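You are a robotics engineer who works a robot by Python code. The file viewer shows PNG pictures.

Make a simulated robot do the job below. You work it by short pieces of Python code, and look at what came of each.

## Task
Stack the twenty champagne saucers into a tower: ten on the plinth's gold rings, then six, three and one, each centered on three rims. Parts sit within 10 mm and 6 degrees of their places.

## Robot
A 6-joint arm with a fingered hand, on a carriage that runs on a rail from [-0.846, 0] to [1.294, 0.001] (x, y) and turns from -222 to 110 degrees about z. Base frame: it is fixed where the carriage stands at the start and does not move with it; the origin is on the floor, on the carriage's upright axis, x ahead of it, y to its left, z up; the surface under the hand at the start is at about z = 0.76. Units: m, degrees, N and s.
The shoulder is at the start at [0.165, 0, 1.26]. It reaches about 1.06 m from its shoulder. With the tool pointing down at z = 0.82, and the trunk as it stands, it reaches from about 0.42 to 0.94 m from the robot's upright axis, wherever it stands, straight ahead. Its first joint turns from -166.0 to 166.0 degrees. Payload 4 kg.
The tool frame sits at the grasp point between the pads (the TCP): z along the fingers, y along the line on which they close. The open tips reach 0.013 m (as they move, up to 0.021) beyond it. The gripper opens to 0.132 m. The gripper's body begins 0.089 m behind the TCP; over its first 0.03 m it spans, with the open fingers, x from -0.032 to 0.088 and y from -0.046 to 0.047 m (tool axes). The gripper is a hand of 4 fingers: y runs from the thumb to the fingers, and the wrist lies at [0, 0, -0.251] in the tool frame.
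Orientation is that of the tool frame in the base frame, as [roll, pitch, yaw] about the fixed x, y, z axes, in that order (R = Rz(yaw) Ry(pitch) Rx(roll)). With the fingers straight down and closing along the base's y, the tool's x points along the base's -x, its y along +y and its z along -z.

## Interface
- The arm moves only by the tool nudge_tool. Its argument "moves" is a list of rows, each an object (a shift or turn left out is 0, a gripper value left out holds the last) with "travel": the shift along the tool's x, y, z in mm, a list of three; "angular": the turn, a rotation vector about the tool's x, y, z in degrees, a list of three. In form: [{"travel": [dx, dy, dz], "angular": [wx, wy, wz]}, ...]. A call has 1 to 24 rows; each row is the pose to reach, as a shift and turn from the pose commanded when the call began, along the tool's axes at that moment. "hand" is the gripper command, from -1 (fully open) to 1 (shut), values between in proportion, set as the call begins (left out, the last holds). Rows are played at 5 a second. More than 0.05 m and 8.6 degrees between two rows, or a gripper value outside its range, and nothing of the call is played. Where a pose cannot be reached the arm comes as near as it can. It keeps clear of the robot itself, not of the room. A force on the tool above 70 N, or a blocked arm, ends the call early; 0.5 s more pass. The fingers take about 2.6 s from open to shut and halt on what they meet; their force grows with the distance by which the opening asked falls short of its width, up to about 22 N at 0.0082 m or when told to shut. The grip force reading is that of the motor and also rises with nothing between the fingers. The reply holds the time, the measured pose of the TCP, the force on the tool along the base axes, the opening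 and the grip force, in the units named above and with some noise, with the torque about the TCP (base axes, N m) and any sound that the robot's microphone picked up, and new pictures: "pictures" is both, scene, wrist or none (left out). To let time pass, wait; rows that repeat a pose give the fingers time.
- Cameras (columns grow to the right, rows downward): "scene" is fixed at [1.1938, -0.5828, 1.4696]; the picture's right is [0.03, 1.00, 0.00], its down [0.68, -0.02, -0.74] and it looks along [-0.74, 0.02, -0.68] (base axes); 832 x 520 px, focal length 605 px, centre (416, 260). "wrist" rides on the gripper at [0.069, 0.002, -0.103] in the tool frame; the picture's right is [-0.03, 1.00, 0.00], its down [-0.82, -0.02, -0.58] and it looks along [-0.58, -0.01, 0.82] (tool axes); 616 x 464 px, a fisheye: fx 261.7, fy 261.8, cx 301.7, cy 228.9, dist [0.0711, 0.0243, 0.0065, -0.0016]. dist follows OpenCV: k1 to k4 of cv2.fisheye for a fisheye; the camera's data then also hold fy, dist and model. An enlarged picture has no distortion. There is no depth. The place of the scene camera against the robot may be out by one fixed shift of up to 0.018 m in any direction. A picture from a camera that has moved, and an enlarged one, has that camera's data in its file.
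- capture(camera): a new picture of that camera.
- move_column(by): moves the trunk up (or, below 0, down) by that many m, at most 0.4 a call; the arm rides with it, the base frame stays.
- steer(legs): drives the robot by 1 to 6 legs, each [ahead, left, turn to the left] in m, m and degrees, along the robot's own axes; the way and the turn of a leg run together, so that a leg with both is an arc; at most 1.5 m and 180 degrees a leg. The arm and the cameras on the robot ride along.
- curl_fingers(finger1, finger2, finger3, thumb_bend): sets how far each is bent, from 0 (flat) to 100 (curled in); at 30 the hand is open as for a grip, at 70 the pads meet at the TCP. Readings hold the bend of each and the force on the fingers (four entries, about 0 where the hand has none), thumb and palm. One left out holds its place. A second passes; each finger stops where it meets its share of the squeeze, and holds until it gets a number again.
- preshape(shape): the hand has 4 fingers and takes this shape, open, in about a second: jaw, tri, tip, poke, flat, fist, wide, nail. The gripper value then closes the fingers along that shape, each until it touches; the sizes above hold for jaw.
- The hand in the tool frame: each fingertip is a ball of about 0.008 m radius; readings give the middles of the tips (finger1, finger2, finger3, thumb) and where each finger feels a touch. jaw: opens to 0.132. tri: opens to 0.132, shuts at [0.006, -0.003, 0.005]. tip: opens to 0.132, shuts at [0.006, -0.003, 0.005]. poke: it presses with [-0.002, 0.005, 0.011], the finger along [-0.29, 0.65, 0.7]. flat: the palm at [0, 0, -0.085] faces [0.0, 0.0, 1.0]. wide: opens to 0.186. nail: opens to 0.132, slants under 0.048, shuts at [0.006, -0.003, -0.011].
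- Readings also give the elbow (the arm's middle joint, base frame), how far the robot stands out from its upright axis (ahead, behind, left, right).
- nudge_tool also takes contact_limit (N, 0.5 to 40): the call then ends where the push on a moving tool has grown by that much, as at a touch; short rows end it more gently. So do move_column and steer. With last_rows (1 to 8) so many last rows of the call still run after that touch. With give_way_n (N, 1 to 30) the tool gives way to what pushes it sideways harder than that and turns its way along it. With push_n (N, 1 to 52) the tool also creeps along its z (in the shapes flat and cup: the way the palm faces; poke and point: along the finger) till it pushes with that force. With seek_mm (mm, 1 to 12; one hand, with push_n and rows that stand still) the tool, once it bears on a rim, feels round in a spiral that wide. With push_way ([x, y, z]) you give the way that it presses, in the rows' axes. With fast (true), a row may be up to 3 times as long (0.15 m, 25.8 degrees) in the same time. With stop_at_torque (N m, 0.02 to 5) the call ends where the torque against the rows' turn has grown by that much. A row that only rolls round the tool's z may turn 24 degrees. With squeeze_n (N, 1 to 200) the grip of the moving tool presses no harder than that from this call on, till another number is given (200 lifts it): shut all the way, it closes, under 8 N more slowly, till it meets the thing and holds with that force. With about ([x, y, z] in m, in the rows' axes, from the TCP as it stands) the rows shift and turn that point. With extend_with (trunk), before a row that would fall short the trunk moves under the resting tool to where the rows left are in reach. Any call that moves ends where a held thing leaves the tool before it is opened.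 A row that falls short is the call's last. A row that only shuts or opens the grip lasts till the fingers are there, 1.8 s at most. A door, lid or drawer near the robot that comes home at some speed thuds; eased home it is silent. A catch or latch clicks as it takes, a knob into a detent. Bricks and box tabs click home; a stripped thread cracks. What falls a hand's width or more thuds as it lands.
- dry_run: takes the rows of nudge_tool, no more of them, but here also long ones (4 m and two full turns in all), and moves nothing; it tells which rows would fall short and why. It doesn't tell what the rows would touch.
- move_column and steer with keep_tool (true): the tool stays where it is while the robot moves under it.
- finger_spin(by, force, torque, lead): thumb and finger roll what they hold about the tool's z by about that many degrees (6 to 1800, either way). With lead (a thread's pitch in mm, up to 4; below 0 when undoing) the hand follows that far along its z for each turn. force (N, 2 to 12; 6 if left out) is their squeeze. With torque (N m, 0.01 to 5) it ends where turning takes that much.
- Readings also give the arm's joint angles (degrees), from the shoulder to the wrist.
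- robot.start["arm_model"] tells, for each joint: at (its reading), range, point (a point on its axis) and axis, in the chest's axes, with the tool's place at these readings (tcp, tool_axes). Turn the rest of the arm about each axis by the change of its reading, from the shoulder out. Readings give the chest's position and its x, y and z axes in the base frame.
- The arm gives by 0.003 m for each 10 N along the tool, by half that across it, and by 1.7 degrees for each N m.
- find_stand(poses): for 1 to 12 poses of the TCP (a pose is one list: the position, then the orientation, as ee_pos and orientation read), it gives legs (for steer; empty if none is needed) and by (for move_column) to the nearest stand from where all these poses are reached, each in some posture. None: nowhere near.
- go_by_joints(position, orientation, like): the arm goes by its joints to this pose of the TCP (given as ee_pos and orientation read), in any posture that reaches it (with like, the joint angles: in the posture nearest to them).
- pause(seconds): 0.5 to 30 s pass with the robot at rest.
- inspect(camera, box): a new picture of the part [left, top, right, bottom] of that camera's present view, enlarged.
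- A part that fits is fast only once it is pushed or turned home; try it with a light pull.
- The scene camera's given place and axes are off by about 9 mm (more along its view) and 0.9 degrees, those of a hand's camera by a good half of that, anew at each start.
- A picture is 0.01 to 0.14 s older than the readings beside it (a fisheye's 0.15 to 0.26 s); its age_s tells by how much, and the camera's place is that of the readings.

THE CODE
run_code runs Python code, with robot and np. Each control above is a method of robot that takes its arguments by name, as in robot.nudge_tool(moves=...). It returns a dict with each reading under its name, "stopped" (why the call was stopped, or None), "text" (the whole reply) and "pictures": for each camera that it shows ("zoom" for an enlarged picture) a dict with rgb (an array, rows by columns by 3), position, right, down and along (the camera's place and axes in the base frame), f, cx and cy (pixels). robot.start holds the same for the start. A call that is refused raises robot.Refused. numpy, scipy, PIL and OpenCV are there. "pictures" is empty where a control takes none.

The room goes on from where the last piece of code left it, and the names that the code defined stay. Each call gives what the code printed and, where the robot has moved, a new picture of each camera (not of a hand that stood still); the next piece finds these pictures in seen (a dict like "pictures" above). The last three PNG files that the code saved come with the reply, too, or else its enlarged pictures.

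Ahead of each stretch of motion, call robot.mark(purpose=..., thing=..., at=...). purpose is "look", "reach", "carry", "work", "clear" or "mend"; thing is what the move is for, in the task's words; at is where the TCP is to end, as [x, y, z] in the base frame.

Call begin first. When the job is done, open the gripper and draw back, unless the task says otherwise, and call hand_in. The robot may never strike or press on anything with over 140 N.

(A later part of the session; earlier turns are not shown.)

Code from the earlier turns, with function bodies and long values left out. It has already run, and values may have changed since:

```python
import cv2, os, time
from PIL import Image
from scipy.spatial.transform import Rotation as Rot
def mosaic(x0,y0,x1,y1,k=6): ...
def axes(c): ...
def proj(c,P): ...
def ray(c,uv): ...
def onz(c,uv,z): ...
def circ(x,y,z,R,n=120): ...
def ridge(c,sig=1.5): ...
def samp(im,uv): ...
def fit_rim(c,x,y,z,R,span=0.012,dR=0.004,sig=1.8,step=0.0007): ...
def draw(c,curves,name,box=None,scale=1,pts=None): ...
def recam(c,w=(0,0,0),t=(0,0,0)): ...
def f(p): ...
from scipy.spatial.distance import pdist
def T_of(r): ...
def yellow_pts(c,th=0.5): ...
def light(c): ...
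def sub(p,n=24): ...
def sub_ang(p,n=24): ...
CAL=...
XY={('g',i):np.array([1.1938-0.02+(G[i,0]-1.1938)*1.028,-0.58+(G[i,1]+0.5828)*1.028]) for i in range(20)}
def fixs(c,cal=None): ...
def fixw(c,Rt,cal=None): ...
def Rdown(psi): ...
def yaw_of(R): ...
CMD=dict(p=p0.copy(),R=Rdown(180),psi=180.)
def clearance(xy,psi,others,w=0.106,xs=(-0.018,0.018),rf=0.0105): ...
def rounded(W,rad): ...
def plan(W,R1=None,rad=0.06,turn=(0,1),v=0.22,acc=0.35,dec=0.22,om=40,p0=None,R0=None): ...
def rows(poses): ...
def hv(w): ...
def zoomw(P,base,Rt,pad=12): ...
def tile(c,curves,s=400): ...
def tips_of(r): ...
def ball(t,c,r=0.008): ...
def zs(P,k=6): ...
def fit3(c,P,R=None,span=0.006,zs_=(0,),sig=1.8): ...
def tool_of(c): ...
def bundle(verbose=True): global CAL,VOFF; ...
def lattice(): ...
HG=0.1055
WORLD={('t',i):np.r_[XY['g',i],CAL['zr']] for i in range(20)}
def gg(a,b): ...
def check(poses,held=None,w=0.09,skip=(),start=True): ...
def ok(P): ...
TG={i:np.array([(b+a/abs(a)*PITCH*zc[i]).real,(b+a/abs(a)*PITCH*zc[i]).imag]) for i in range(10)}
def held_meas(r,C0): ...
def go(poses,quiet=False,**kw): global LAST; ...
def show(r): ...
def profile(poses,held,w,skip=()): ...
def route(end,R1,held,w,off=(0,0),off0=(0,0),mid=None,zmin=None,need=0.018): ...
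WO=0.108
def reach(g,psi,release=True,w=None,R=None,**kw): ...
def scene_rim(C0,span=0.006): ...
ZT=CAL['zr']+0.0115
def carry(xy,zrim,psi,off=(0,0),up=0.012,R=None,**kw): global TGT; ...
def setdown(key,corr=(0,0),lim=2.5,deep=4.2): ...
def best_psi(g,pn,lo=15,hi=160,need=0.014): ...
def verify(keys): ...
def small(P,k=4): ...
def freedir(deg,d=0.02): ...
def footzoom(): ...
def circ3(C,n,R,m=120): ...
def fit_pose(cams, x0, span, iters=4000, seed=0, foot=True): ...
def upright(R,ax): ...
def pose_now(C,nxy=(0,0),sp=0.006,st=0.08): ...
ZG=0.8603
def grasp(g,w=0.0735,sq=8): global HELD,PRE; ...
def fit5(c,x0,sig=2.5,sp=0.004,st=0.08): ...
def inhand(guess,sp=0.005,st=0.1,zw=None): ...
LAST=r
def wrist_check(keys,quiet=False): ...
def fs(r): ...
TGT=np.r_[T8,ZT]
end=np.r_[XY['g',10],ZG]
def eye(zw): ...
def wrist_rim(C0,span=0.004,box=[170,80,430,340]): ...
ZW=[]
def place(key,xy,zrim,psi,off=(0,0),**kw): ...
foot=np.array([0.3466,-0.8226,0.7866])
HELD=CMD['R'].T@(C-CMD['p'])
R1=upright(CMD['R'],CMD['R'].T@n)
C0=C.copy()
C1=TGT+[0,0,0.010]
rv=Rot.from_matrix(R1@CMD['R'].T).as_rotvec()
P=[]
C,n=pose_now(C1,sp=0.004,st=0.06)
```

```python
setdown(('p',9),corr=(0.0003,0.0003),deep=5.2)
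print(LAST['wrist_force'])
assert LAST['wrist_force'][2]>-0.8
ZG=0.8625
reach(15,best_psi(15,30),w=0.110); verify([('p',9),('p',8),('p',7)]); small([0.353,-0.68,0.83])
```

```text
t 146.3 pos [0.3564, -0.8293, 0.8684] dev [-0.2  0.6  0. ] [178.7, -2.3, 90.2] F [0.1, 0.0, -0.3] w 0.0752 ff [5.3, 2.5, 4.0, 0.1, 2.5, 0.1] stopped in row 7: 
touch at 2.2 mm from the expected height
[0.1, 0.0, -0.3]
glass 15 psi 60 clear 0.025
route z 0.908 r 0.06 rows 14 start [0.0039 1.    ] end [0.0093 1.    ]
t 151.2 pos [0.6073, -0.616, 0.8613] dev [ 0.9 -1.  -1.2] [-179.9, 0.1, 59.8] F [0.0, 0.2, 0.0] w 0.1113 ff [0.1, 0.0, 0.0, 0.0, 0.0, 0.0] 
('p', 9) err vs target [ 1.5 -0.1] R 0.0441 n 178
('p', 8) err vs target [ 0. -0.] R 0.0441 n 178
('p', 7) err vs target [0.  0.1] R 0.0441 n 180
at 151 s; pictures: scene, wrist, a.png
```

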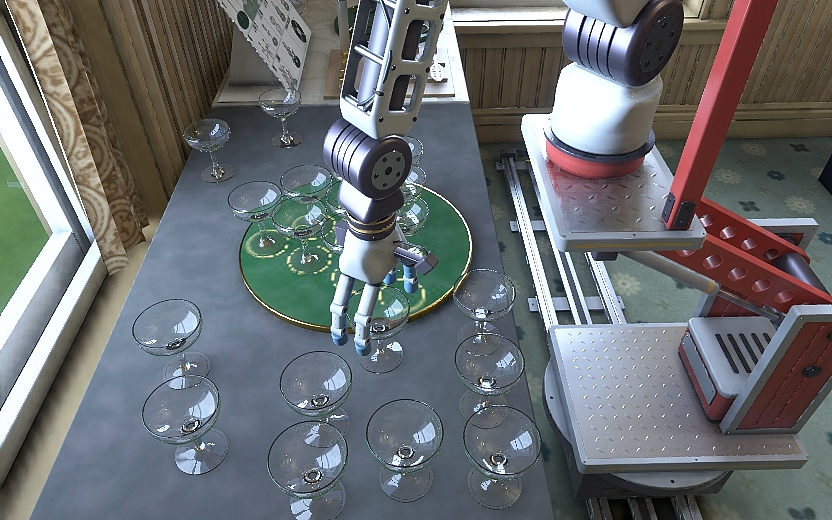

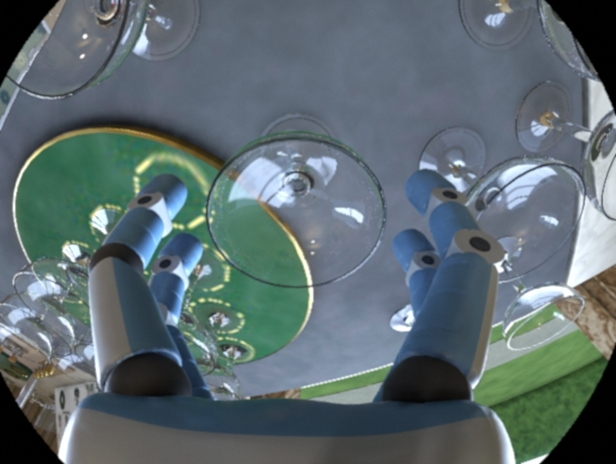

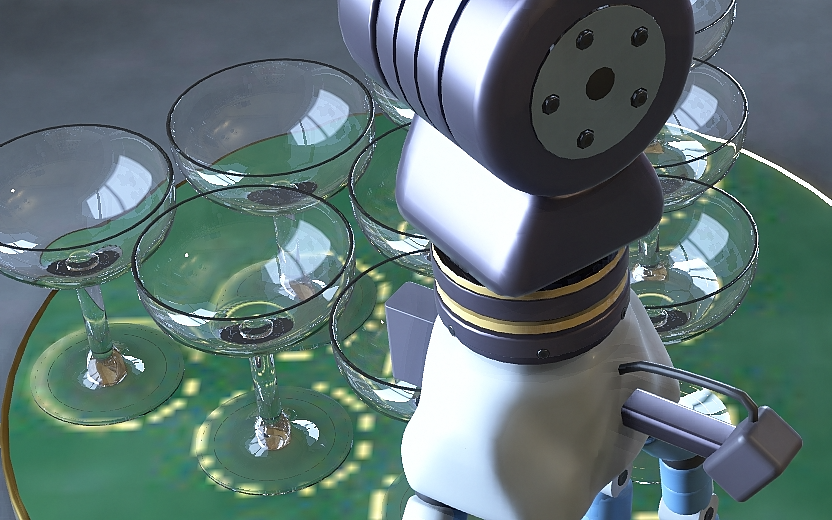

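```python
def grasp(g,w=0.072,sq=3.5):
    global HELD,PRE,LAST
    e,C,n,zw,pts=wrist_rim(WORLD['t',g]); print('before grip',e,n); PRE=e
    assert n>60 and np.hypot(*e[:2])<0.004, 'off centre'
    robot.mark(purpose='reach',thing='champagne saucer',at=[float(a) for a in CMD['p']])
    r=go([(CMD['p'],CMD['R'])],hand=hv(w),squeeze_n=sq)
    for k in range(3):
        if sum(np.array(r['finger forces'])[[0,1,2,4]])<sq*2.4: r=robot.pause(seconds=0.5); show(r); LAST=r
    e,C,n,zw,pts=wrist_rim(WORLD['t',g]); ft=np.array(r['fingertips']); print('gripped',e,n,'tips',ft[:,1],'gf',r['grip_force'],r.get('touch'))
    HELD=np.r_[e[:2],CMD['R'][:,2]@(WORLD['t',g]-CMD['p'])]; WORLD.pop(('t',g))
    assert 0.070<r['grip_width']<0.084 and n>50 and sorted(np.array(r['finger forces'])[[0,1,2,4]])[1]>1.0
    return r
grasp(15); small(CMD['p']-[0,0,0.02],5)
```

```text
before grip [ 0.0007 -0.0011  0.0019] 159.0
t 152.5 pos [0.6073, -0.616, 0.8614] dev [ 0.9 -1.  -1.1] [180.0, 0.1, 59.8] F [0.4, 0.0, 0.2] w 0.0787 ff [1.8, 1.7, 3.1, 0.0, 0.0, 0.0] 
t 153.1 pos [0.6073, -0.616, 0.8615] dev [ 0.9 -1.  -1. ] [180.0, 0.1, 59.8] F [0.6, -0.3, 0.0] w 0.0785 ff [1.9, 1.8, 3.1, 0.0, 0.0, 0.1] 
t 153.7 pos [0.6073, -0.616, 0.8615] dev [ 0.9 -1.  -1. ] [180.0, 0.1, 59.8] F [0.8, -0.8, 0.3] w 0.0785 ff [1.9, 1.9, 3.1, 0.0, 0.0, 0.1] 
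t 154.3 pos [0.6073, -0.616, 0.8614] dev [ 0.9 -1.  -1.1] [180.0, 0.1, 59.8] F [0.7, 0.0, 0.6] w 0.0785 ff [2.0, 1.8, 3.1, 0.0, 0.1, 0.0] 
gripped [ 0.0009 -0.0025  0.0001] 144.0 tips [ 0.0446  0.0464 -0.0461 -0.0499] gf 3.8 [[0.0159, 0.039, 0.005], [-0.0168, 0.0389, 0.005], [-0.0163, -0.0406, 0.0051], None]
at 155 s; pictures: scene, wrist, a.png
```

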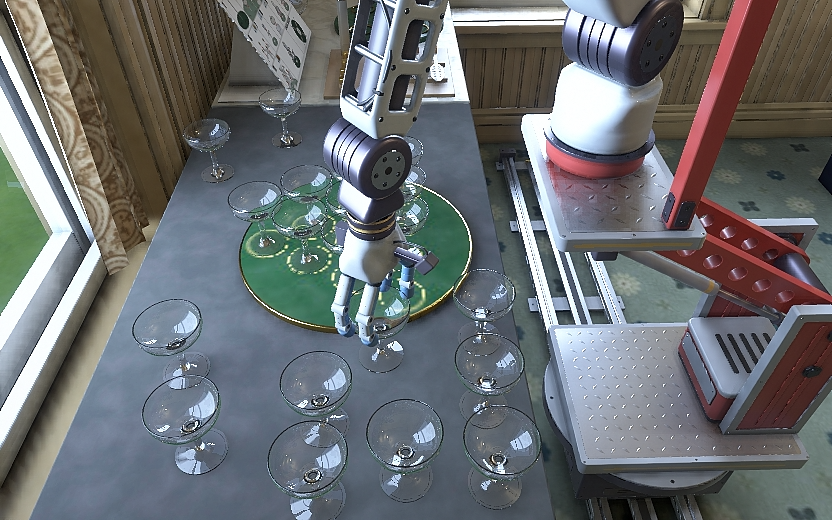

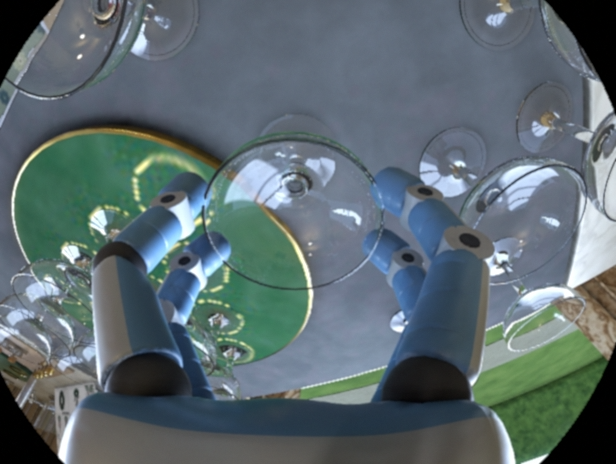

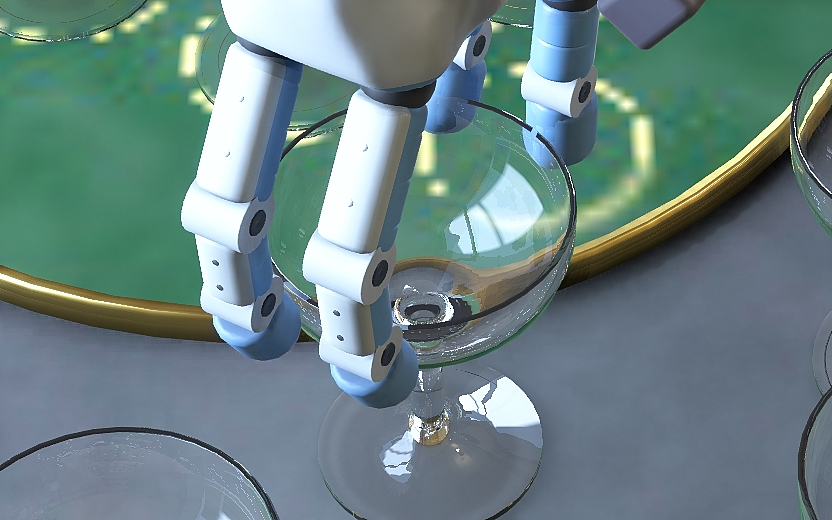

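```python
r=go([(CMD['p'],CMD['R'])],hand=1,squeeze_n=4); fs(r)
e,C,n,zw,pts=wrist_rim(CMD['p']+CMD['R']@HELD); print(e,n); small(CMD['p']-[0,0,0.02],5)
```

```text
t 162.0 pos [0.6073, -0.616, 0.8614] dev [ 0.9 -1.  -1.1] [180.0, 0.1, 59.8] F [0.2, 0.4, 0.0] w 0.0784 ff [2.2, 1.9, 3.6, 0.0, 0.0, 0.0] 
{'grip_width': 0.0784, 'grip_force': 4.3, 'bend': [48.0, 47.0, 47.0, 46.0], 'finger forces': [2.2, 1.9, 3.6, 0.0, 0.0, 0.0], 'fingertips': [[0.0184, 0.0446, 0.0071], [-0.018, 0.0456, 0.0059], [-0.0177, -0.0461, 0.0052], [0.0195, -0.0499, 0.0063]], 'touch': [[0.0155, 0.0391, 0.0055], [-0.0168, 0.0389, 0.0048], [-0.0158, -0.0402, 0.005], None], 'wrist_force': [0.2, 0.4, 0.0]}
[ 0.0009 -0.0026  0.    ] 141.0
at 163 s; pictures: scene, wrist, a.png
```

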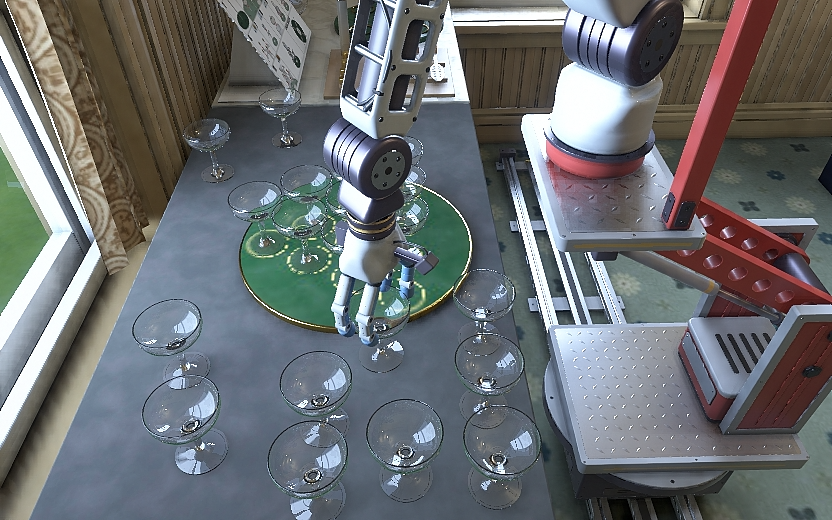

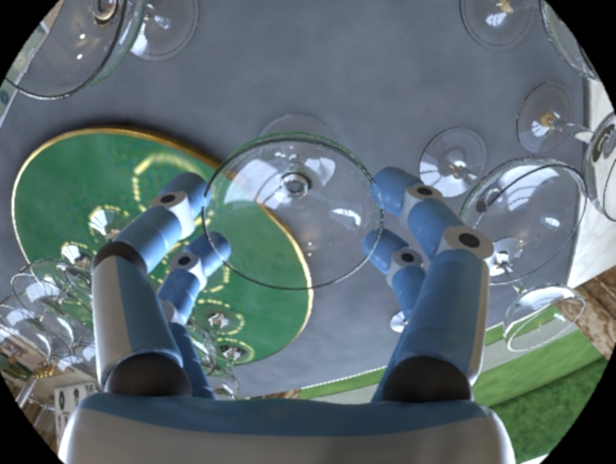

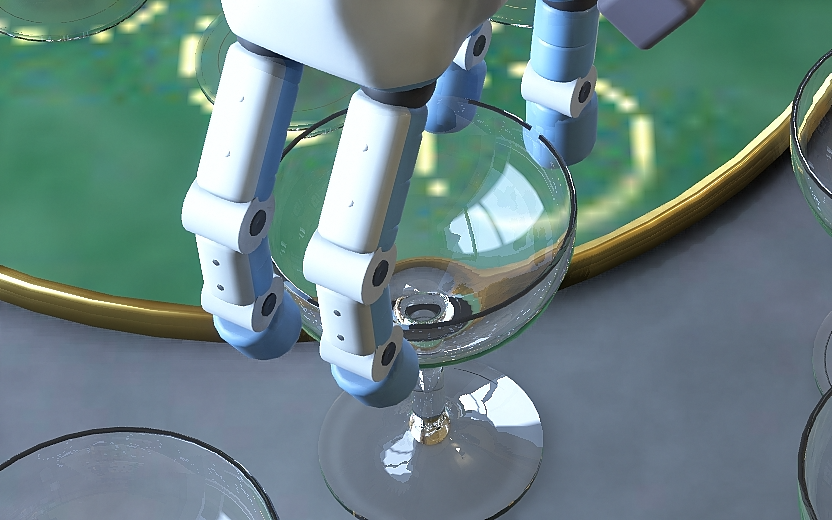

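```python
r=robot.curl_fingers(thumb_bend=51); fs(r); LAST=r
e,C,n,zw,pts=wrist_rim(CMD['p']+CMD['R']@HELD); print(e,n); small(CMD['p']-[0,0,0.02],5)
```

```text
{'grip_width': 0.0772, 'grip_force': 5.7, 'bend': [47.0, 47.0, 47.0, 47.0], 'finger forces': [2.3, 2.6, 1.6, 0.1, 4.2, 0.0], 'fingertips': [[0.0184, 0.0446, 0.0071], [-0.0174, 0.0459, 0.0059], [-0.0177, -0.0461, 0.0052], [0.0182, -0.0474, 0.0057]], 'touch': [[0.0157, 0.0395, 0.0049], [-0.0174, 0.04, 0.0047], [-0.0154, -0.0395, 0.0056], [0.0169, -0.0406, 0.0028]], 'wrist_force': [-0.8, -0.2, 1.0]}
[ 0.0006 -0.0023  0.0001] 132.0
at 165 s; pictures: scene, wrist, a.png
```

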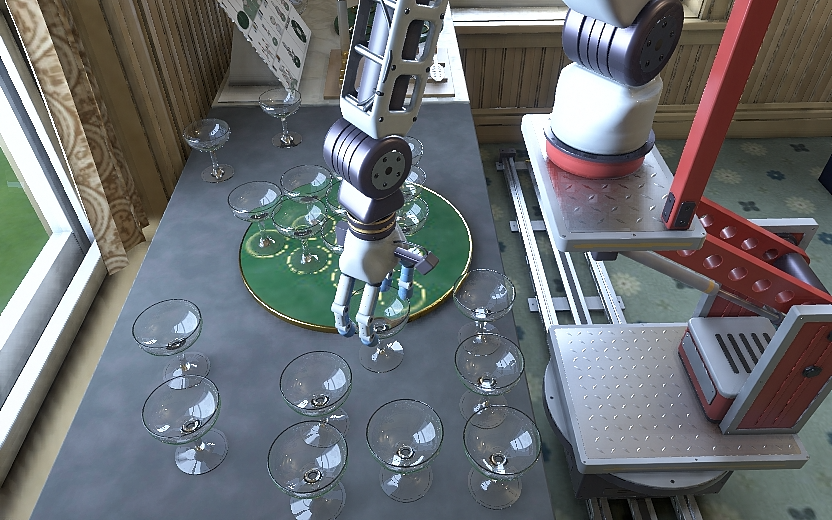

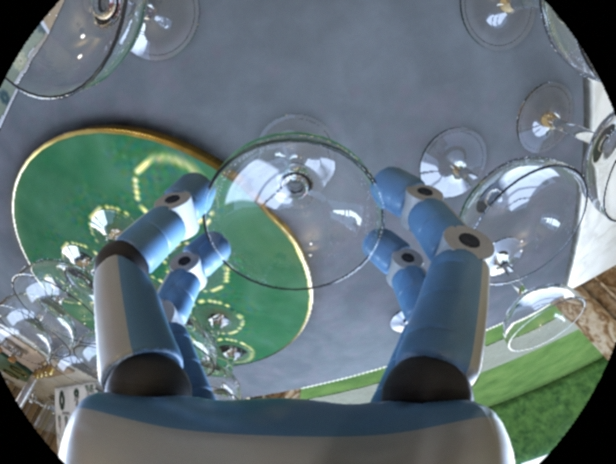

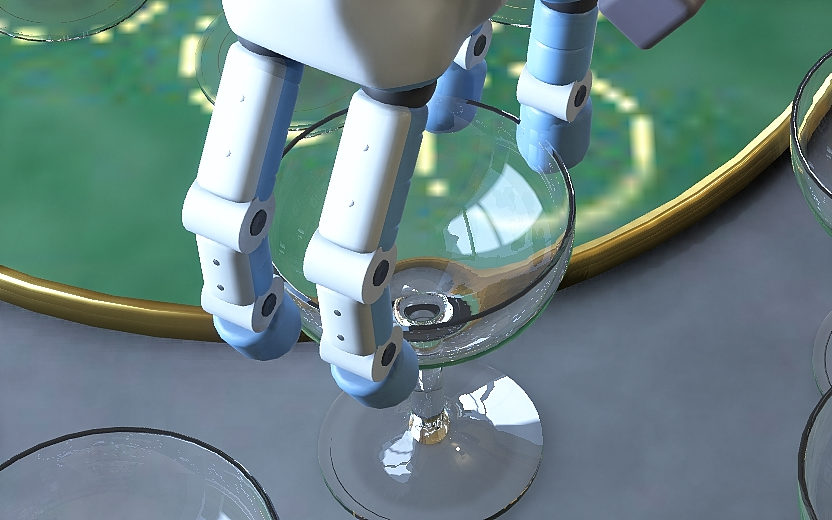

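```python
EG=e.copy(); HELD[:2]=e[:2]
def setdown(key,corr=(0,0),lim=2.5,deep=5.2):
    end=TGT-CMD['R']@HELD+np.r_[corr,0]; h=(CMD['p'][2]-end[2])*1000
    ds=[h*0.72,h*0.45,3.3,2.0]+list(np.arange(0.8,-deep-.1,-1.0)); P=[]
    for k,d in enumerate(ds):
        u=min(1,(k+1)/2); P.append((np.r_[CMD['p'][:2]*(1-u)+end[:2]*u,end[2]+d/1000],CMD['R']))
    robot.mark(purpose='carry',thing='champagne saucer',at=[float(a) for a in end])
    r=go(P,contact_limit=lim); print('touch at %.1f mm from the expected height'%((r['ee_pos'][2]-end[2])*1000))
    assert r['stopped'] and abs(r['ee_pos'][2]-end[2])<0.004,'no proper touch'
    WORLD[key]=TGT.copy(); return r
def place(key,xy,zrim,psi,off=(0,0),**kw):
    e,C,n,p,s=carry(xy,zrim,psi,off=off,**kw)
    ew=C[:2]-xy; es=p[:2]-xy
    if n<50: ew=es
    if p[3]<50: es=ew
    err=np.array([0.8*ew[0]+0.2*es[0],0.3*ew[1]+0.7*es[1]]); print('moved in hand',((e-EG)*1000).round(1))
    Image.fromarray(np.hstack([z['rgb'][100:520:2,60:560:2] for z in ZW[-3:]])).save('b.png')
    assert max(n,p[3])>50 and np.hypot(*err)<0.0045 and abs(ew-es)[1]<0.004 and np.abs(e-EG).max()<0.003 and LAST['grip_width']>0.0725,'check'
    return setdown(key,corr=-err)
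place(('p',3),TG[3]+[-0.0003,-0.0002],ZT,30,off=freedir(30))
```

```text
route z 0.916 r 0.10 rows 9 start [0.0373 0.0532] end [0.0086 0.0051]
t 167.6 pos [0.4946, -0.5813, 0.8866] dev [0.2 0.1 0.6] [-179.8, 0.1, 29.9] F [-0.4, -0.2, -1.9] w 0.0773 ff [1.9, 2.2, 1.0, 0.0, 3.6, 0.0] 
held [ 0.     -0.0002  0.0005] 147.0 wrist err [-0.0001 -0.002 ] scene err [ 0.0007 -0.0035] 96.0
moved in hand [-0.6  2.1  0.5]
t 169.6 pos [0.4945, -0.5777, 0.8751] dev [ 0.2  0.6 -0. ] [-179.9, 0.1, 29.9] F [0.4, 0.8, 0.9] w 0.0772 ff [2.0, 2.1, 1.0, 0.0, 3.8, 0.1] stopped in row 8: 
touch at 1.1 mm from the expected height
at 170 s; pictures: scene, wrist, b.png
```

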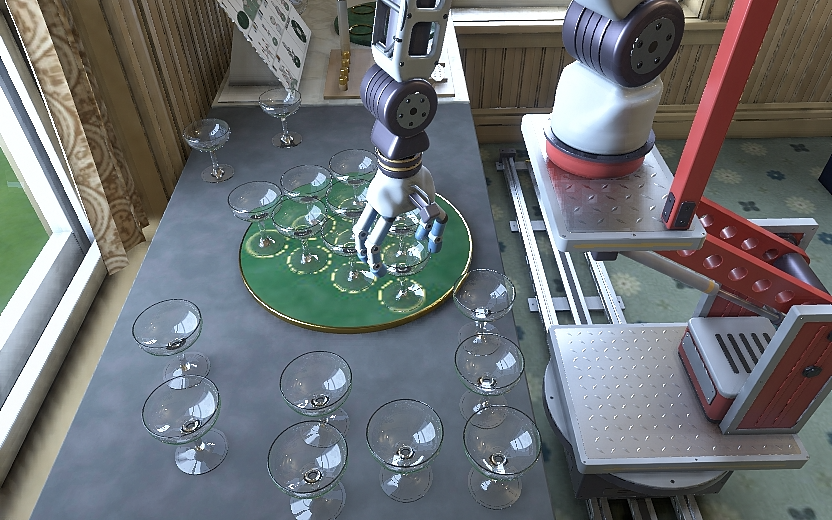

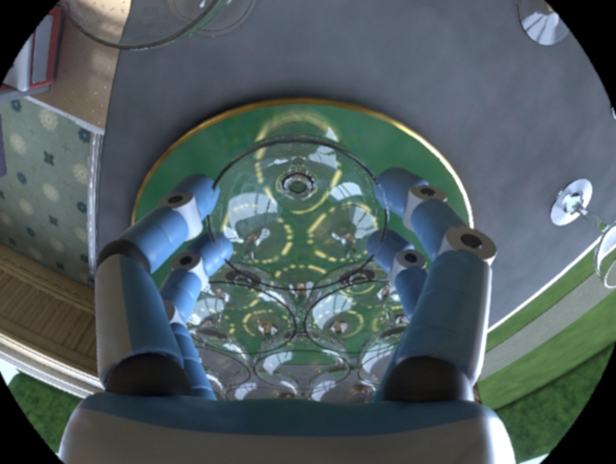

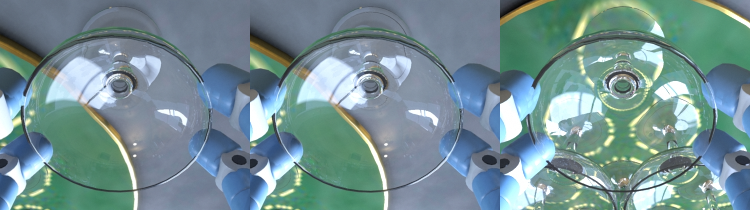

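```python
ZG=0.862
reach(1,best_psi(1,90,lo=40,hi=120))
verify([('p',i) for i in range(10)])
zc,a,b=lattice(); RING={i:np.array([(b+a*zc[i]).real,(b+a*zc[i]).imag]) for i in range(10)}
print({i:round(float(np.hypot(*(WORLD['p',i][:2]-RING[i]))*1000),1) for i in range(10)})
TRI={'a':(0,1,4),'b':(1,2,5),'c':(2,3,6),'d':(4,5,7),'e':(5,6,8),'f':(7,8,9)}
T2={k:np.mean([WORLD['p',i][:2] for i in v],0) for k,v in TRI.items()}; N2={k:np.mean([RING[i] for i in v],0) for k,v in TRI.items()}
print(T2,{k:((T2[k]-N2[k])*1000).round(1) for k in T2}); print(np.sort(pdist(np.array(list(T2.values()))))[:9])
small([0.353,-0.68,0.83],3.5)
```

```text
glass 1 psi 61 clear 0.0627
route z 0.915 r 0.10 rows 19 start [0.0078 1.    ] end [0.0084 1.    ]
t 175.6 pos [-0.0179, -0.8307, 0.8601] dev [ 0.6  0.8 -1.9] [179.8, 0.1, 60.9] F [-0.1, 0.0, -0.7] w 0.105 ff [0.0, 0.1, 0.1, 0.0, 0.0, 0.0] 
('p', 0) err vs target [-0. -0.] R 0.0441 n 179
('p', 1) err vs target [-0.  0.] R 0.0441 n 177
('p', 2) err vs target [-0. -0.] R 0.0441 n 171
('p', 3) err vs target [ 0.7 -0. ] R 0.0441 n 175
('p', 4) err vs target [ 0. -0.] R 0.0441 n 178
('p', 5) err vs target [0. 0.] R 0.0441 n 176
('p', 6) err vs target [-0.  0.] R 0.0441 n 174
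('p', 7) err vs target [-0. -0.] R 0.0441 n 179
('p', 8) err vs target [-0. -0.] R 0.0441 n 176
('p', 9) err vs target [0. 0.] R 0.0441 n 178
{0: 4.6, 1: 1.9, 2: 1.8, 3: 3.8, 4: 4.9, 5: 0.6, 6: 1.6, 7: 3.0, 8: 4.6, 9: 4.4}
{'a': array([ 0.2576, -0.6065]), 'b': array([ 0.3527, -0.6059]), 'c': array([ 0.4469, -0.6062]), 'd': array([ 0.3047, -0.6878]), 'e': array([ 0.3998, -0.6882]), 'f': array([ 0.3531, -0.77  ])} {'a': array([-3.5,  0.2]), 'b': array([-0.3,  1. ]), 'c': array([1.9, 0.9]), 'd': array([-2.2, -1.3]), 'e': array([ 0.9, -1.6]), 'f': array([ 0.4, -3.8])}
[0.0939 0.0941 0.0942 0.0946 0.0949 0.0949 0.0951 0.0951 0.0954]
at 176 s; pictures: scene, wrist, a.png
```

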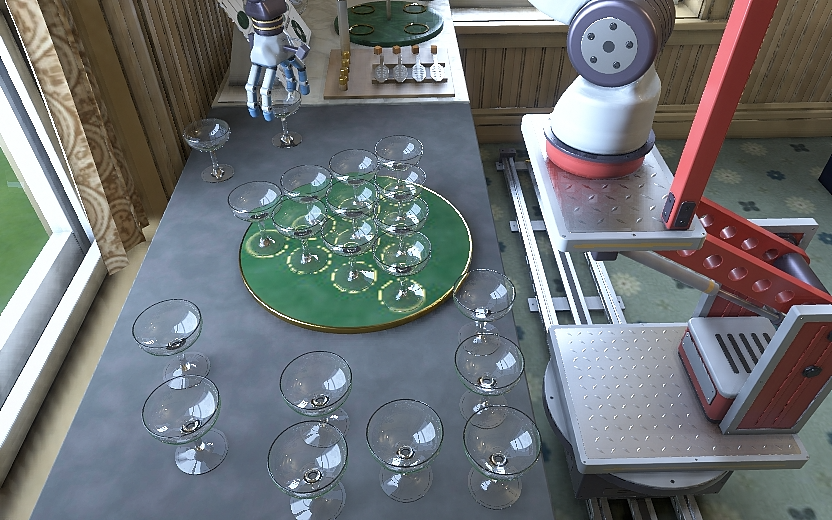

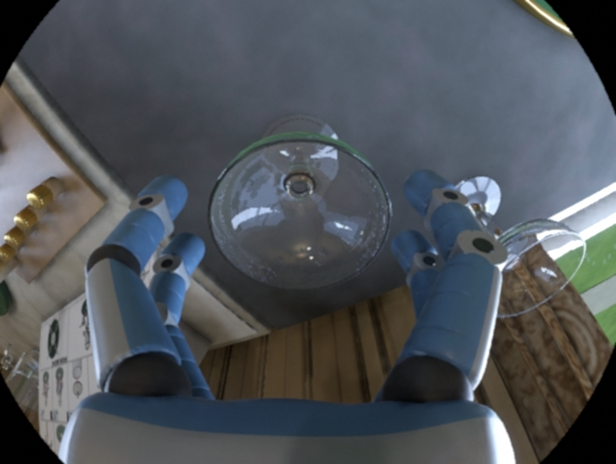

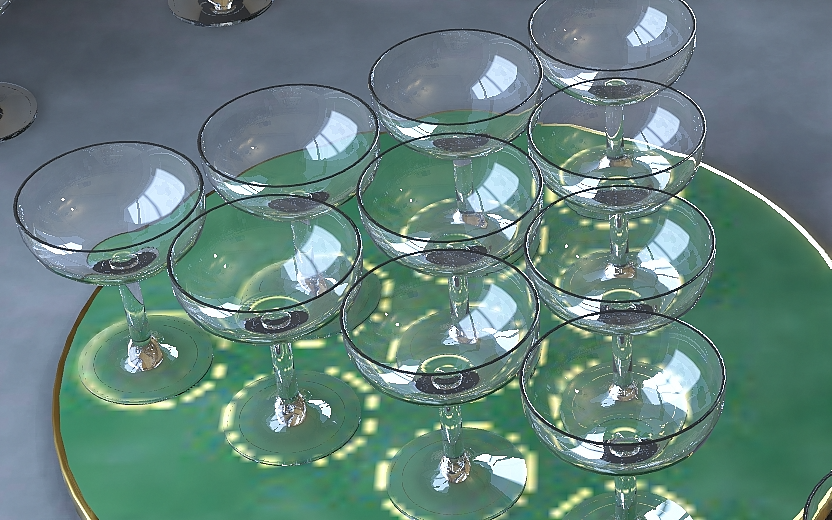

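```python
T2={k:0.85*T2[k]+0.15*N2[k] for k in T2}
def grasp(g,f=50,t=49):
    global HELD,PRE,LAST,EG
    e,C,n,zw,pts=wrist_rim(WORLD['t',g]); print('before grip',e,n); PRE=e
    assert n>60 and np.hypot(*e[:2])<0.004 and -0.005<e[2]<0.0025, 'off centre'
    robot.mark(purpose='reach',thing='champagne saucer',at=[float(a) for a in CMD['p']])
    r=robot.curl_fingers(finger1=f,finger2=f,finger3=f,thumb_bend=t); show(r)
    for k in range(2):
        if sum(np.array(r['finger forces'])[[0,1,2,4]])<6: r=robot.pause(seconds=0.6); show(r)
    LAST=r
    e,C,n,zw,pts=wrist_rim(WORLD['t',g]); ft=np.array(r['fingertips']); print('gripped',e,n,'tips',ft[:,1],'gf',r['grip_force'],r['bend'])
    HELD=np.r_[e[:2],CMD['R'][:,2]@(WORLD['t',g]-CMD['p'])]; EG=e.copy(); WORLD.pop(('t',g))
    F=np.array(r['finger forces'])[[0,1,2,4]]
    assert 0.072<r['grip_width']<0.084 and n>50 and F.min()>0.6 and F.sum()>6,'grip'
    return r
grasp(1); small(CMD['p']-[0,0,0.02],6)
```

```text
before grip [ 0.0006  0.001  -0.0007] 132.0
t 176.9 pos [-0.0178, -0.8307, 0.8603] dev [ 0.7  0.8 -1.7] [179.8, 0.1, 60.9] F [0.1, 0.1, 0.0] w 0.0856 ff [0.0, 0.1, 0.0, 0.0, 0.1, 0.1] 
t 177.5 pos [-0.0176, -0.8308, 0.8603] dev [ 0.9  0.7 -1.7] [179.8, 0.1, 60.9] F [0.7, -0.5, 0.1] w 0.0796 ff [0.7, 0.1, 0.3, 0.0, 0.0, 0.0] 
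t 178.1 pos [-0.0177, -0.8307, 0.8603] dev [ 0.8  0.8 -1.7] [179.8, 0.1, 60.9] F [0.2, 0.1, 0.6] w 0.0783 ff [1.1, 0.6, 0.6, 0.1, 0.7, 0.1] 
gripped [-0.0002 -0.0027 -0.0025] 104.0 tips [ 0.0449  0.0452 -0.0488 -0.0488] gf 1.7 [48.0, 47.0, 46.0, 49.0]
Traceback (most recent call last):
  File "code55", line 16, in <module>
    grasp(1); small(CMD['p']-[0,0,0.02],6)
    ~~~~~^^^
  File "code55", line 14, in grasp
    assert 0.072<r['grip_width']<0.084 and n>50 and F.min()>0.6 and F.sum()>6,'grip'
           ^^^^^^^^^^^^^^^^^^^^^^^^^^^^^^^^^^^^^^^^^^^^^^^^^^^^^^^^^^^^^^^^^^
AssertionError: grip
at 178 s; pictures: scene, wrist, 331_zoom.png, 335_zoom.png
```

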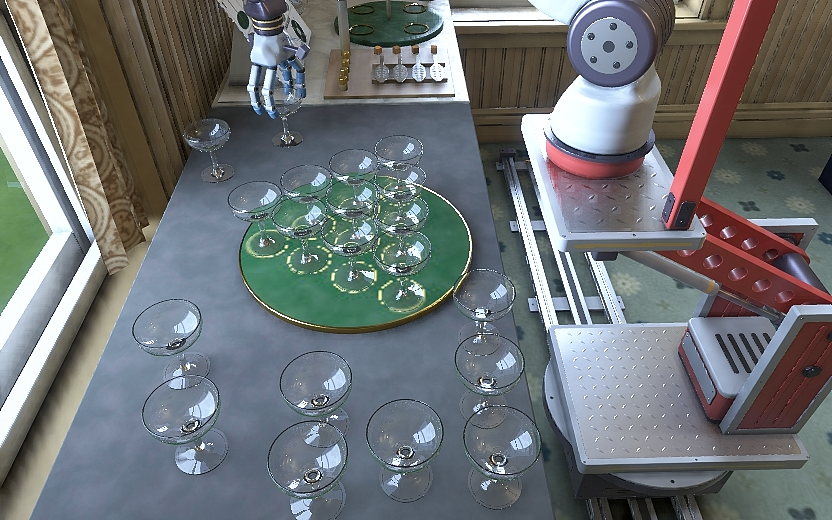

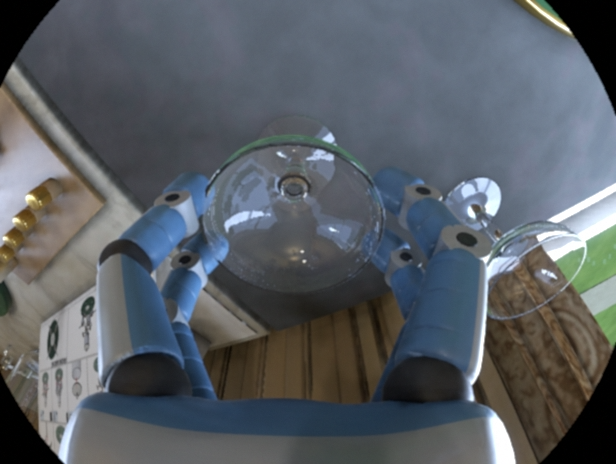

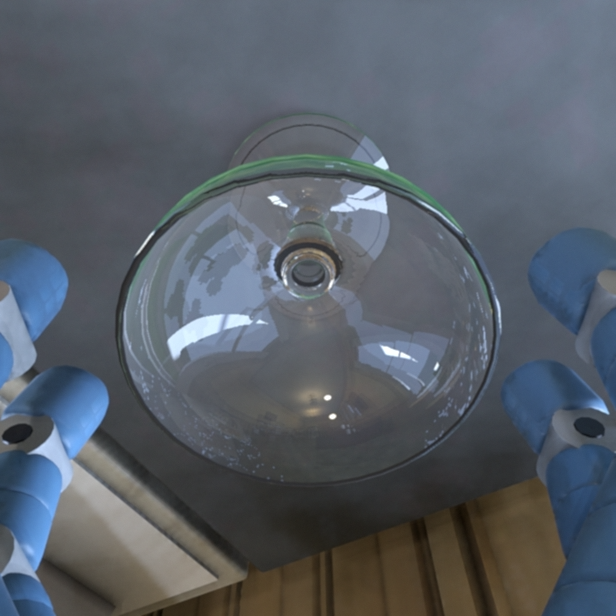

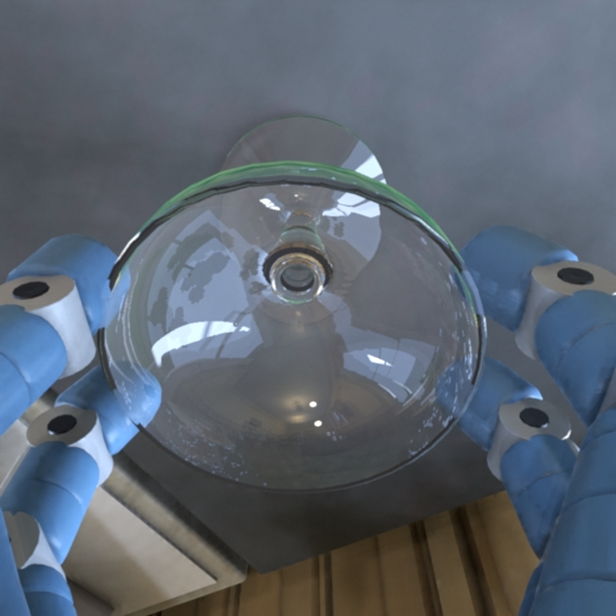

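```python
r=go([(CMD['p'],CMD['R'])],squeeze_n=9); print(r['shape'])
if sum(np.array(r['finger forces'])[[0,1,2,4]])<7:
    r=robot.curl_fingers(finger1=50,finger2=50,finger3=50,thumb_bend=50); fs(r); LAST=r
e,C,n,zw,pts=wrist_rim(CMD['p']+CMD['R']@HELD); print(e,n); Image.fromarray(zw['rgb']).save('a.png')
```

```text
t 178.8 pos [-0.0178, -0.8306, 0.8598] dev [ 0.7  0.9 -2.2] [179.8, 0.1, 60.9] F [0.6, -0.3, 0.3] w 0.0751 ff [2.5, 2.7, 0.0, 0.0, 5.2, 0.1] 
fingers
[-0.0004 -0.0026 -0.0026] 104.0
at 179 s; pictures: scene, wrist, a.png
```

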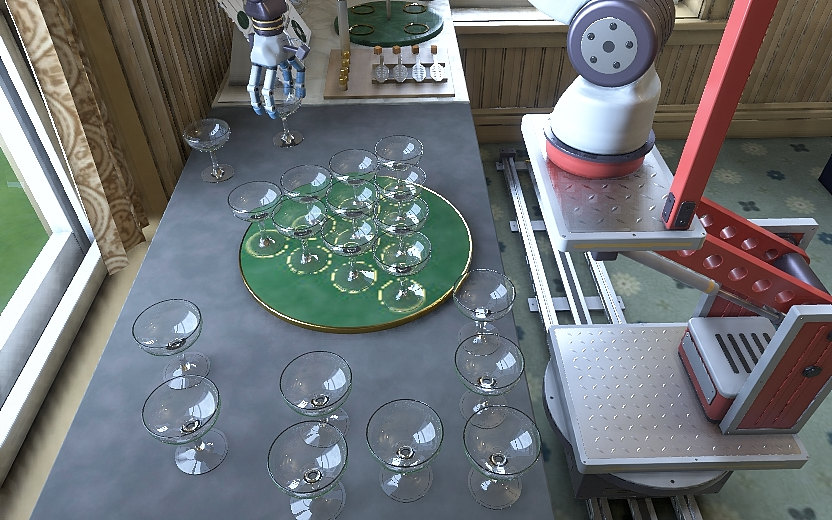

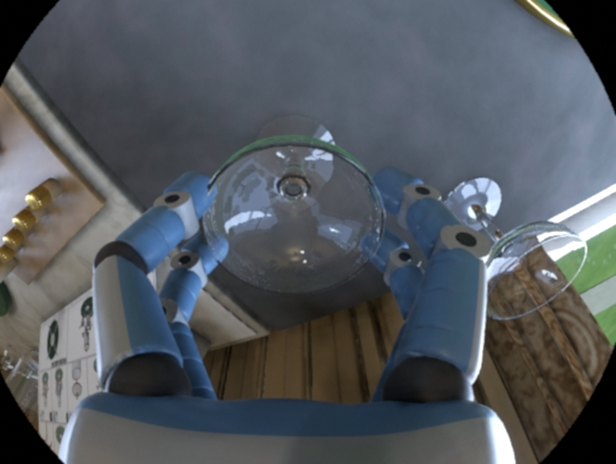

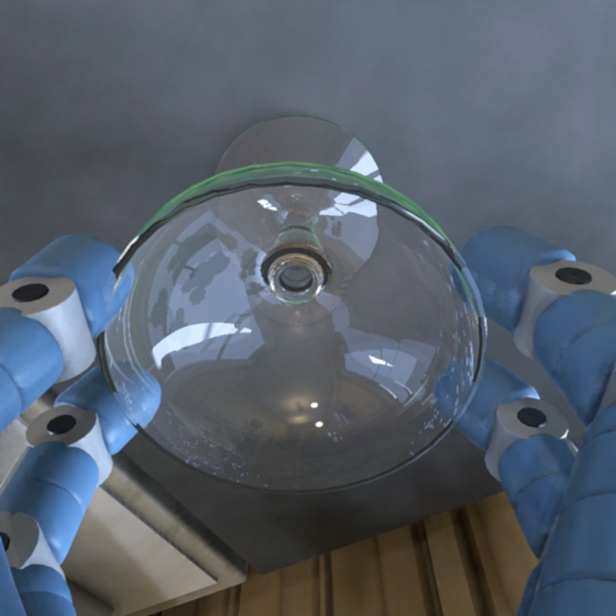

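```python
fs(LAST)
r=robot.curl_fingers(finger3=50.5); fs(r); LAST=r
e,C,n,zw,pts=wrist_rim(CMD['p']+CMD['R']@HELD); print(e,n); Image.fromarray(zw['rgb'][::2,::2]).save('a.png')
```

```text
{'grip_width': 0.0751, 'grip_force': 5.2, 'bend': [47.0, 47.0, 46.0, 48.0], 'finger forces': [2.5, 2.7, 0.0, 0.0, 5.2, 0.1], 'fingertips': [[0.0182, 0.0449, 0.006], [-0.018, 0.0462, 0.007], [-0.0182, -0.0464, 0.0068], [0.0192, -0.0449, 0.0053]], 'touch': [[0.0152, 0.0401, 0.0065], [-0.0153, 0.0401, 0.0056], None, [0.0159, -0.04, 0.0021]], 'wrist_force': [0.6, -0.3, 0.3]}
{'grip_width': 0.0743, 'grip_force': 8.1, 'bend': [47.0, 47.0, 47.0, 49.0], 'finger forces': [3.8, 4.1, 1.9, 0.1, 5.7, 0.0], 'fingertips': [[0.0182, 0.0463, 0.0061], [-0.0182, 0.0458, 0.0065], [-0.0182, -0.0454, 0.0061], [0.0186, -0.0438, 0.006]], 'touch': [[0.0151, 0.0402, 0.0052], [-0.0147, 0.0413, 0.0061], [-0.0146, -0.0394, 0.0062], [0.0168, -0.0388, 0.0042]], 'wrist_force': [0.4, -0.8, 0.2]}
[-0.0008 -0.0008 -0.0026] 101.0
at 180 s; pictures: scene, wrist, a.png
```

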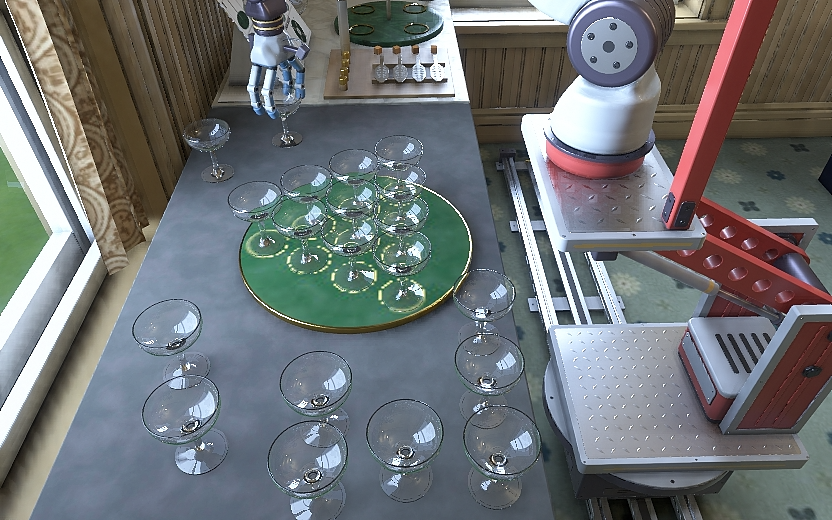

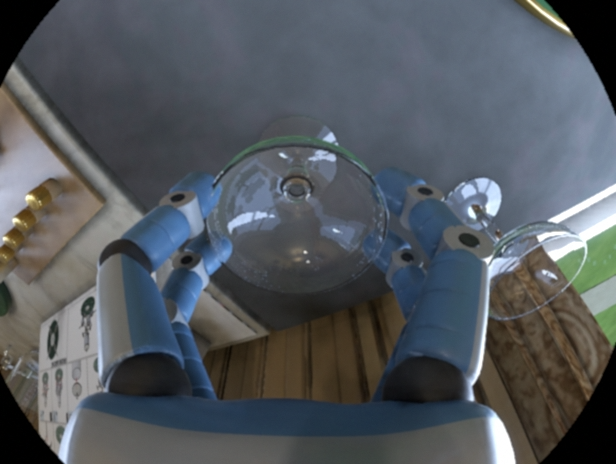

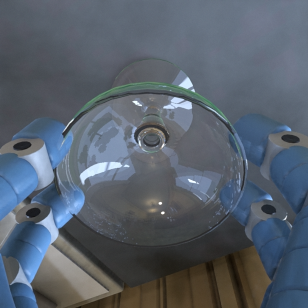

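```python
EG=e.copy(); HELD[:2]=e[:2]; ZT2=ZT+HG
e,C,n,p,s=carry(T2['a'],ZT2,75); print('moved in hand',((e-EG)*1000).round(1))
def footview(C0):
    z=zs(C0-[0,0,0.06],5); zw=ZW[-1]
    cur=[circ(*C0,CAL['R'],24),circ(C0[0],C0[1],C0[2]-HG+0.001,0.0345,24)]
    Image.fromarray(np.hstack([tile(fixw(zw,tool_of(zw)[1]),cur,520),tile(fixs(z),cur,520)])).save('a.png')
footview(CMD['p']+CMD['R']@HELD)
```

```text
route z 1.021 r 0.10 rows 16 start [0.0742 0.0927] end [0.1019 0.012 ]
t 183.3 pos [0.2584, -0.6052, 0.9903] dev [-0.8  0.8 -0.7] [-179.8, -0.2, 74.7] F [-0.3, -0.2, -1.1] w 0.0743 ff [3.8, 4.4, 2.0, 0.0, 5.6, 0.1] 
held [-0.0012 -0.001  -0.0021] 127.0 wrist err [-0.001   0.0008] scene err [-0.0042  0.0003] 64.0
moved in hand [-0.4 -0.1  0.5]
at 183 s; pictures: scene, wrist, a.png
```

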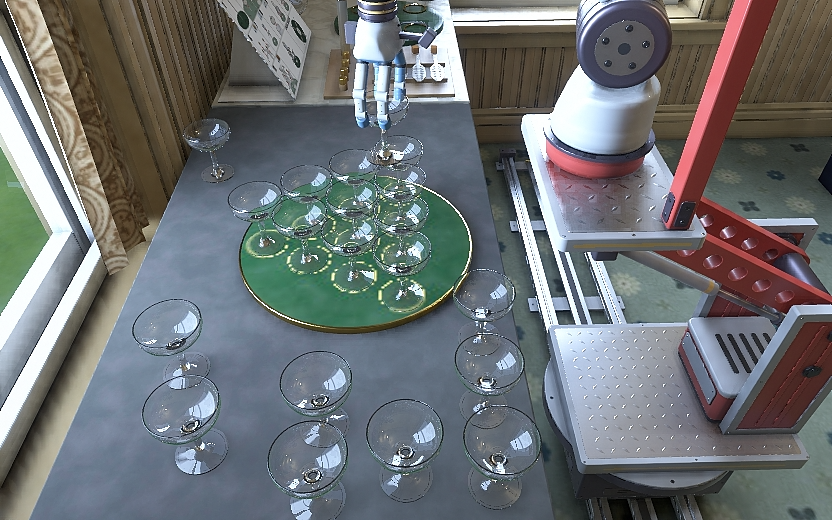

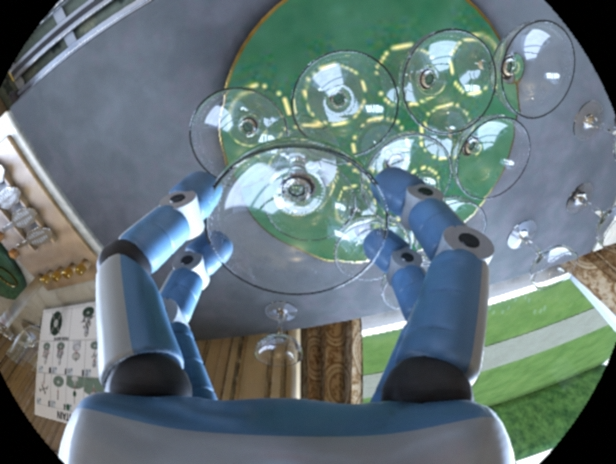

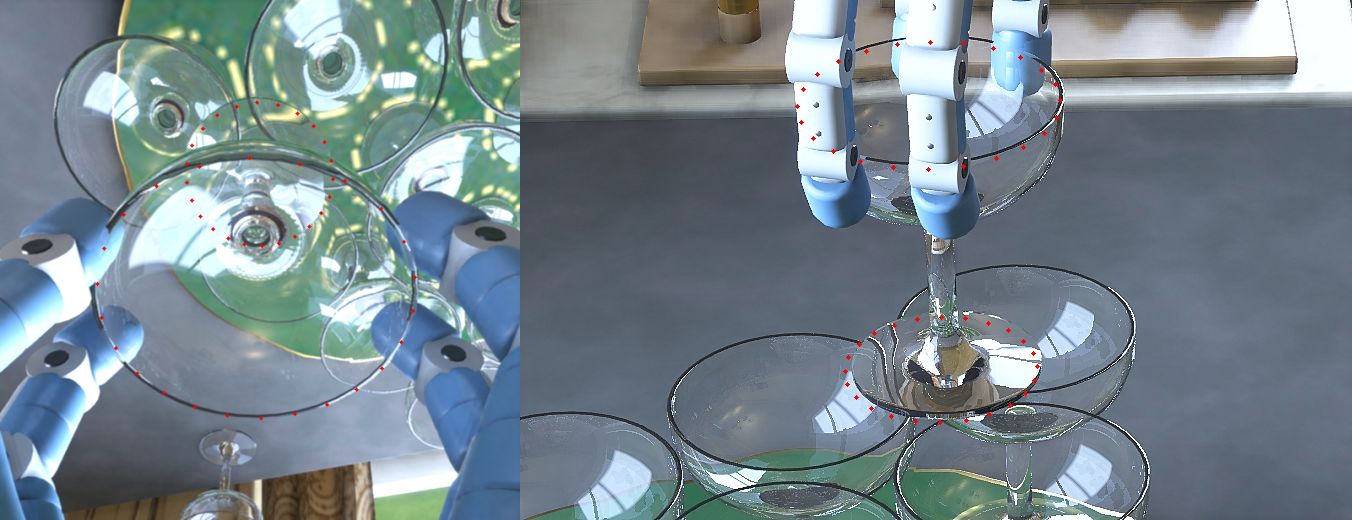

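```python
r=setdown(('q','a'),corr=(0.001,-0.001),lim=2.0,deep=6.2)
footview(TGT)
```

```text
t 185.6 pos [0.2592, -0.6075, 0.9768] dev [-1.  -0.5  0. ] [-179.9, -0.2, 74.7] F [0.0, 0.0, -1.1] w 0.0742 ff [3.9, 4.3, 2.1, 0.0, 5.7, 0.1] stopped in row 9: 
touch at -2.2 mm from the expected height
at 186 s; pictures: scene, wrist, a.png
```

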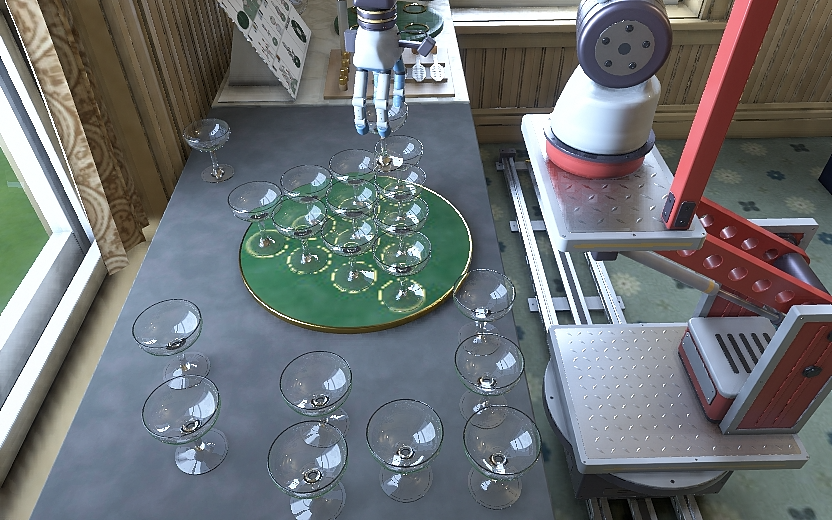

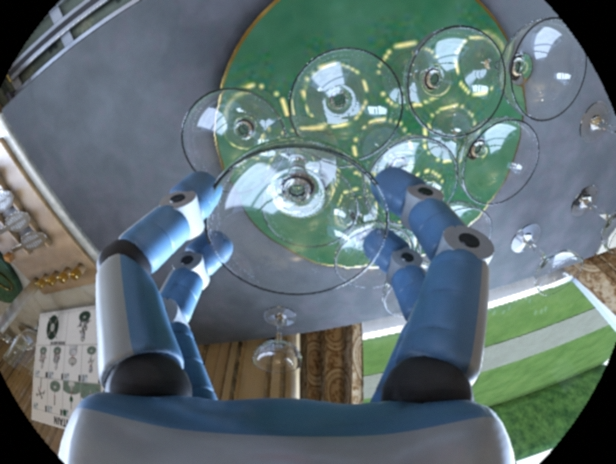

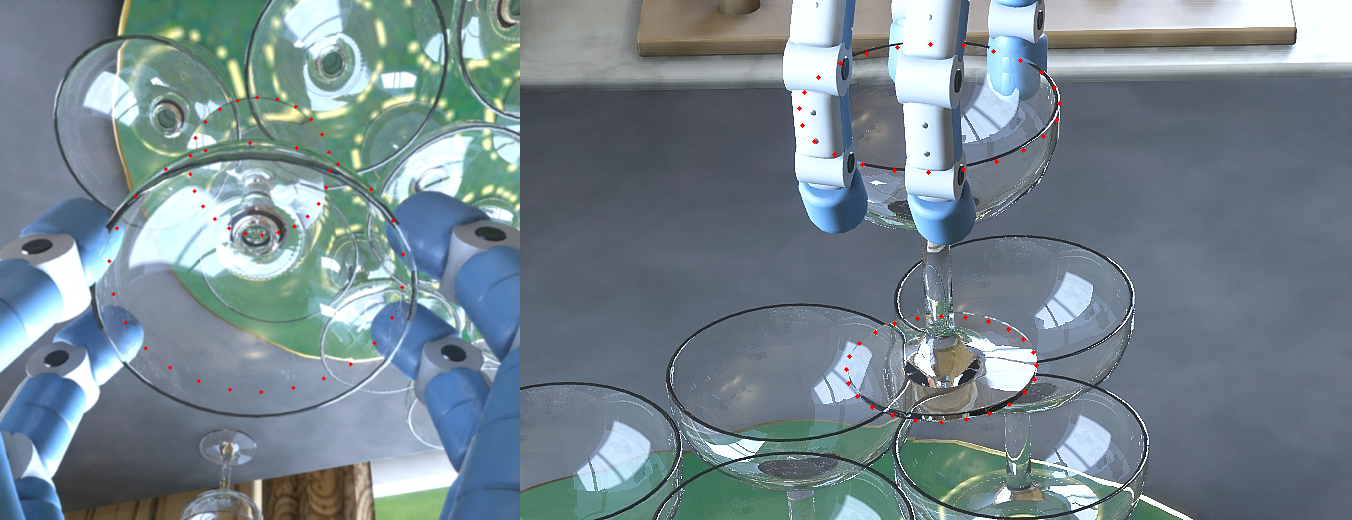

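```python
def seat():
    r=LAST
    for k in range(3):
        if r.get('mean force',r['wrist_force'])[2]>(-0.45 if 'mean force' in r else 0.1): break
        r=go([(CMD['p']+[0,0,-0.0007],CMD['R'])]*3); print('mean',r.get('mean force'))
    return r
print([k for k in LAST])
r=robot.pause(seconds=0.5); LAST=r; print(r['text'].split('\n')[3:5])
```

```text
['stopped', 'text', 'time_s', 'ee_pos', 'orientation', 'wrist_force', 'moment', 'grip_width', 'grip_force', 'shape', 'bend', 'finger forces', 'fingertips', 'touch', 'joint angles', 'elbow', "joints allow a turn about the tool's z of", 'trunk travel left (down, up)', 'robot x, y, heading', 'stands out', 'chest position', 'chest axes', 'stopped in row 9', 'pictures']
['wrist_force: [0.3, -0.2, -1.5]', 'mean force: [0.13, 0.21, -0.69]']
at 186 s; pictures: scene, wrist
```

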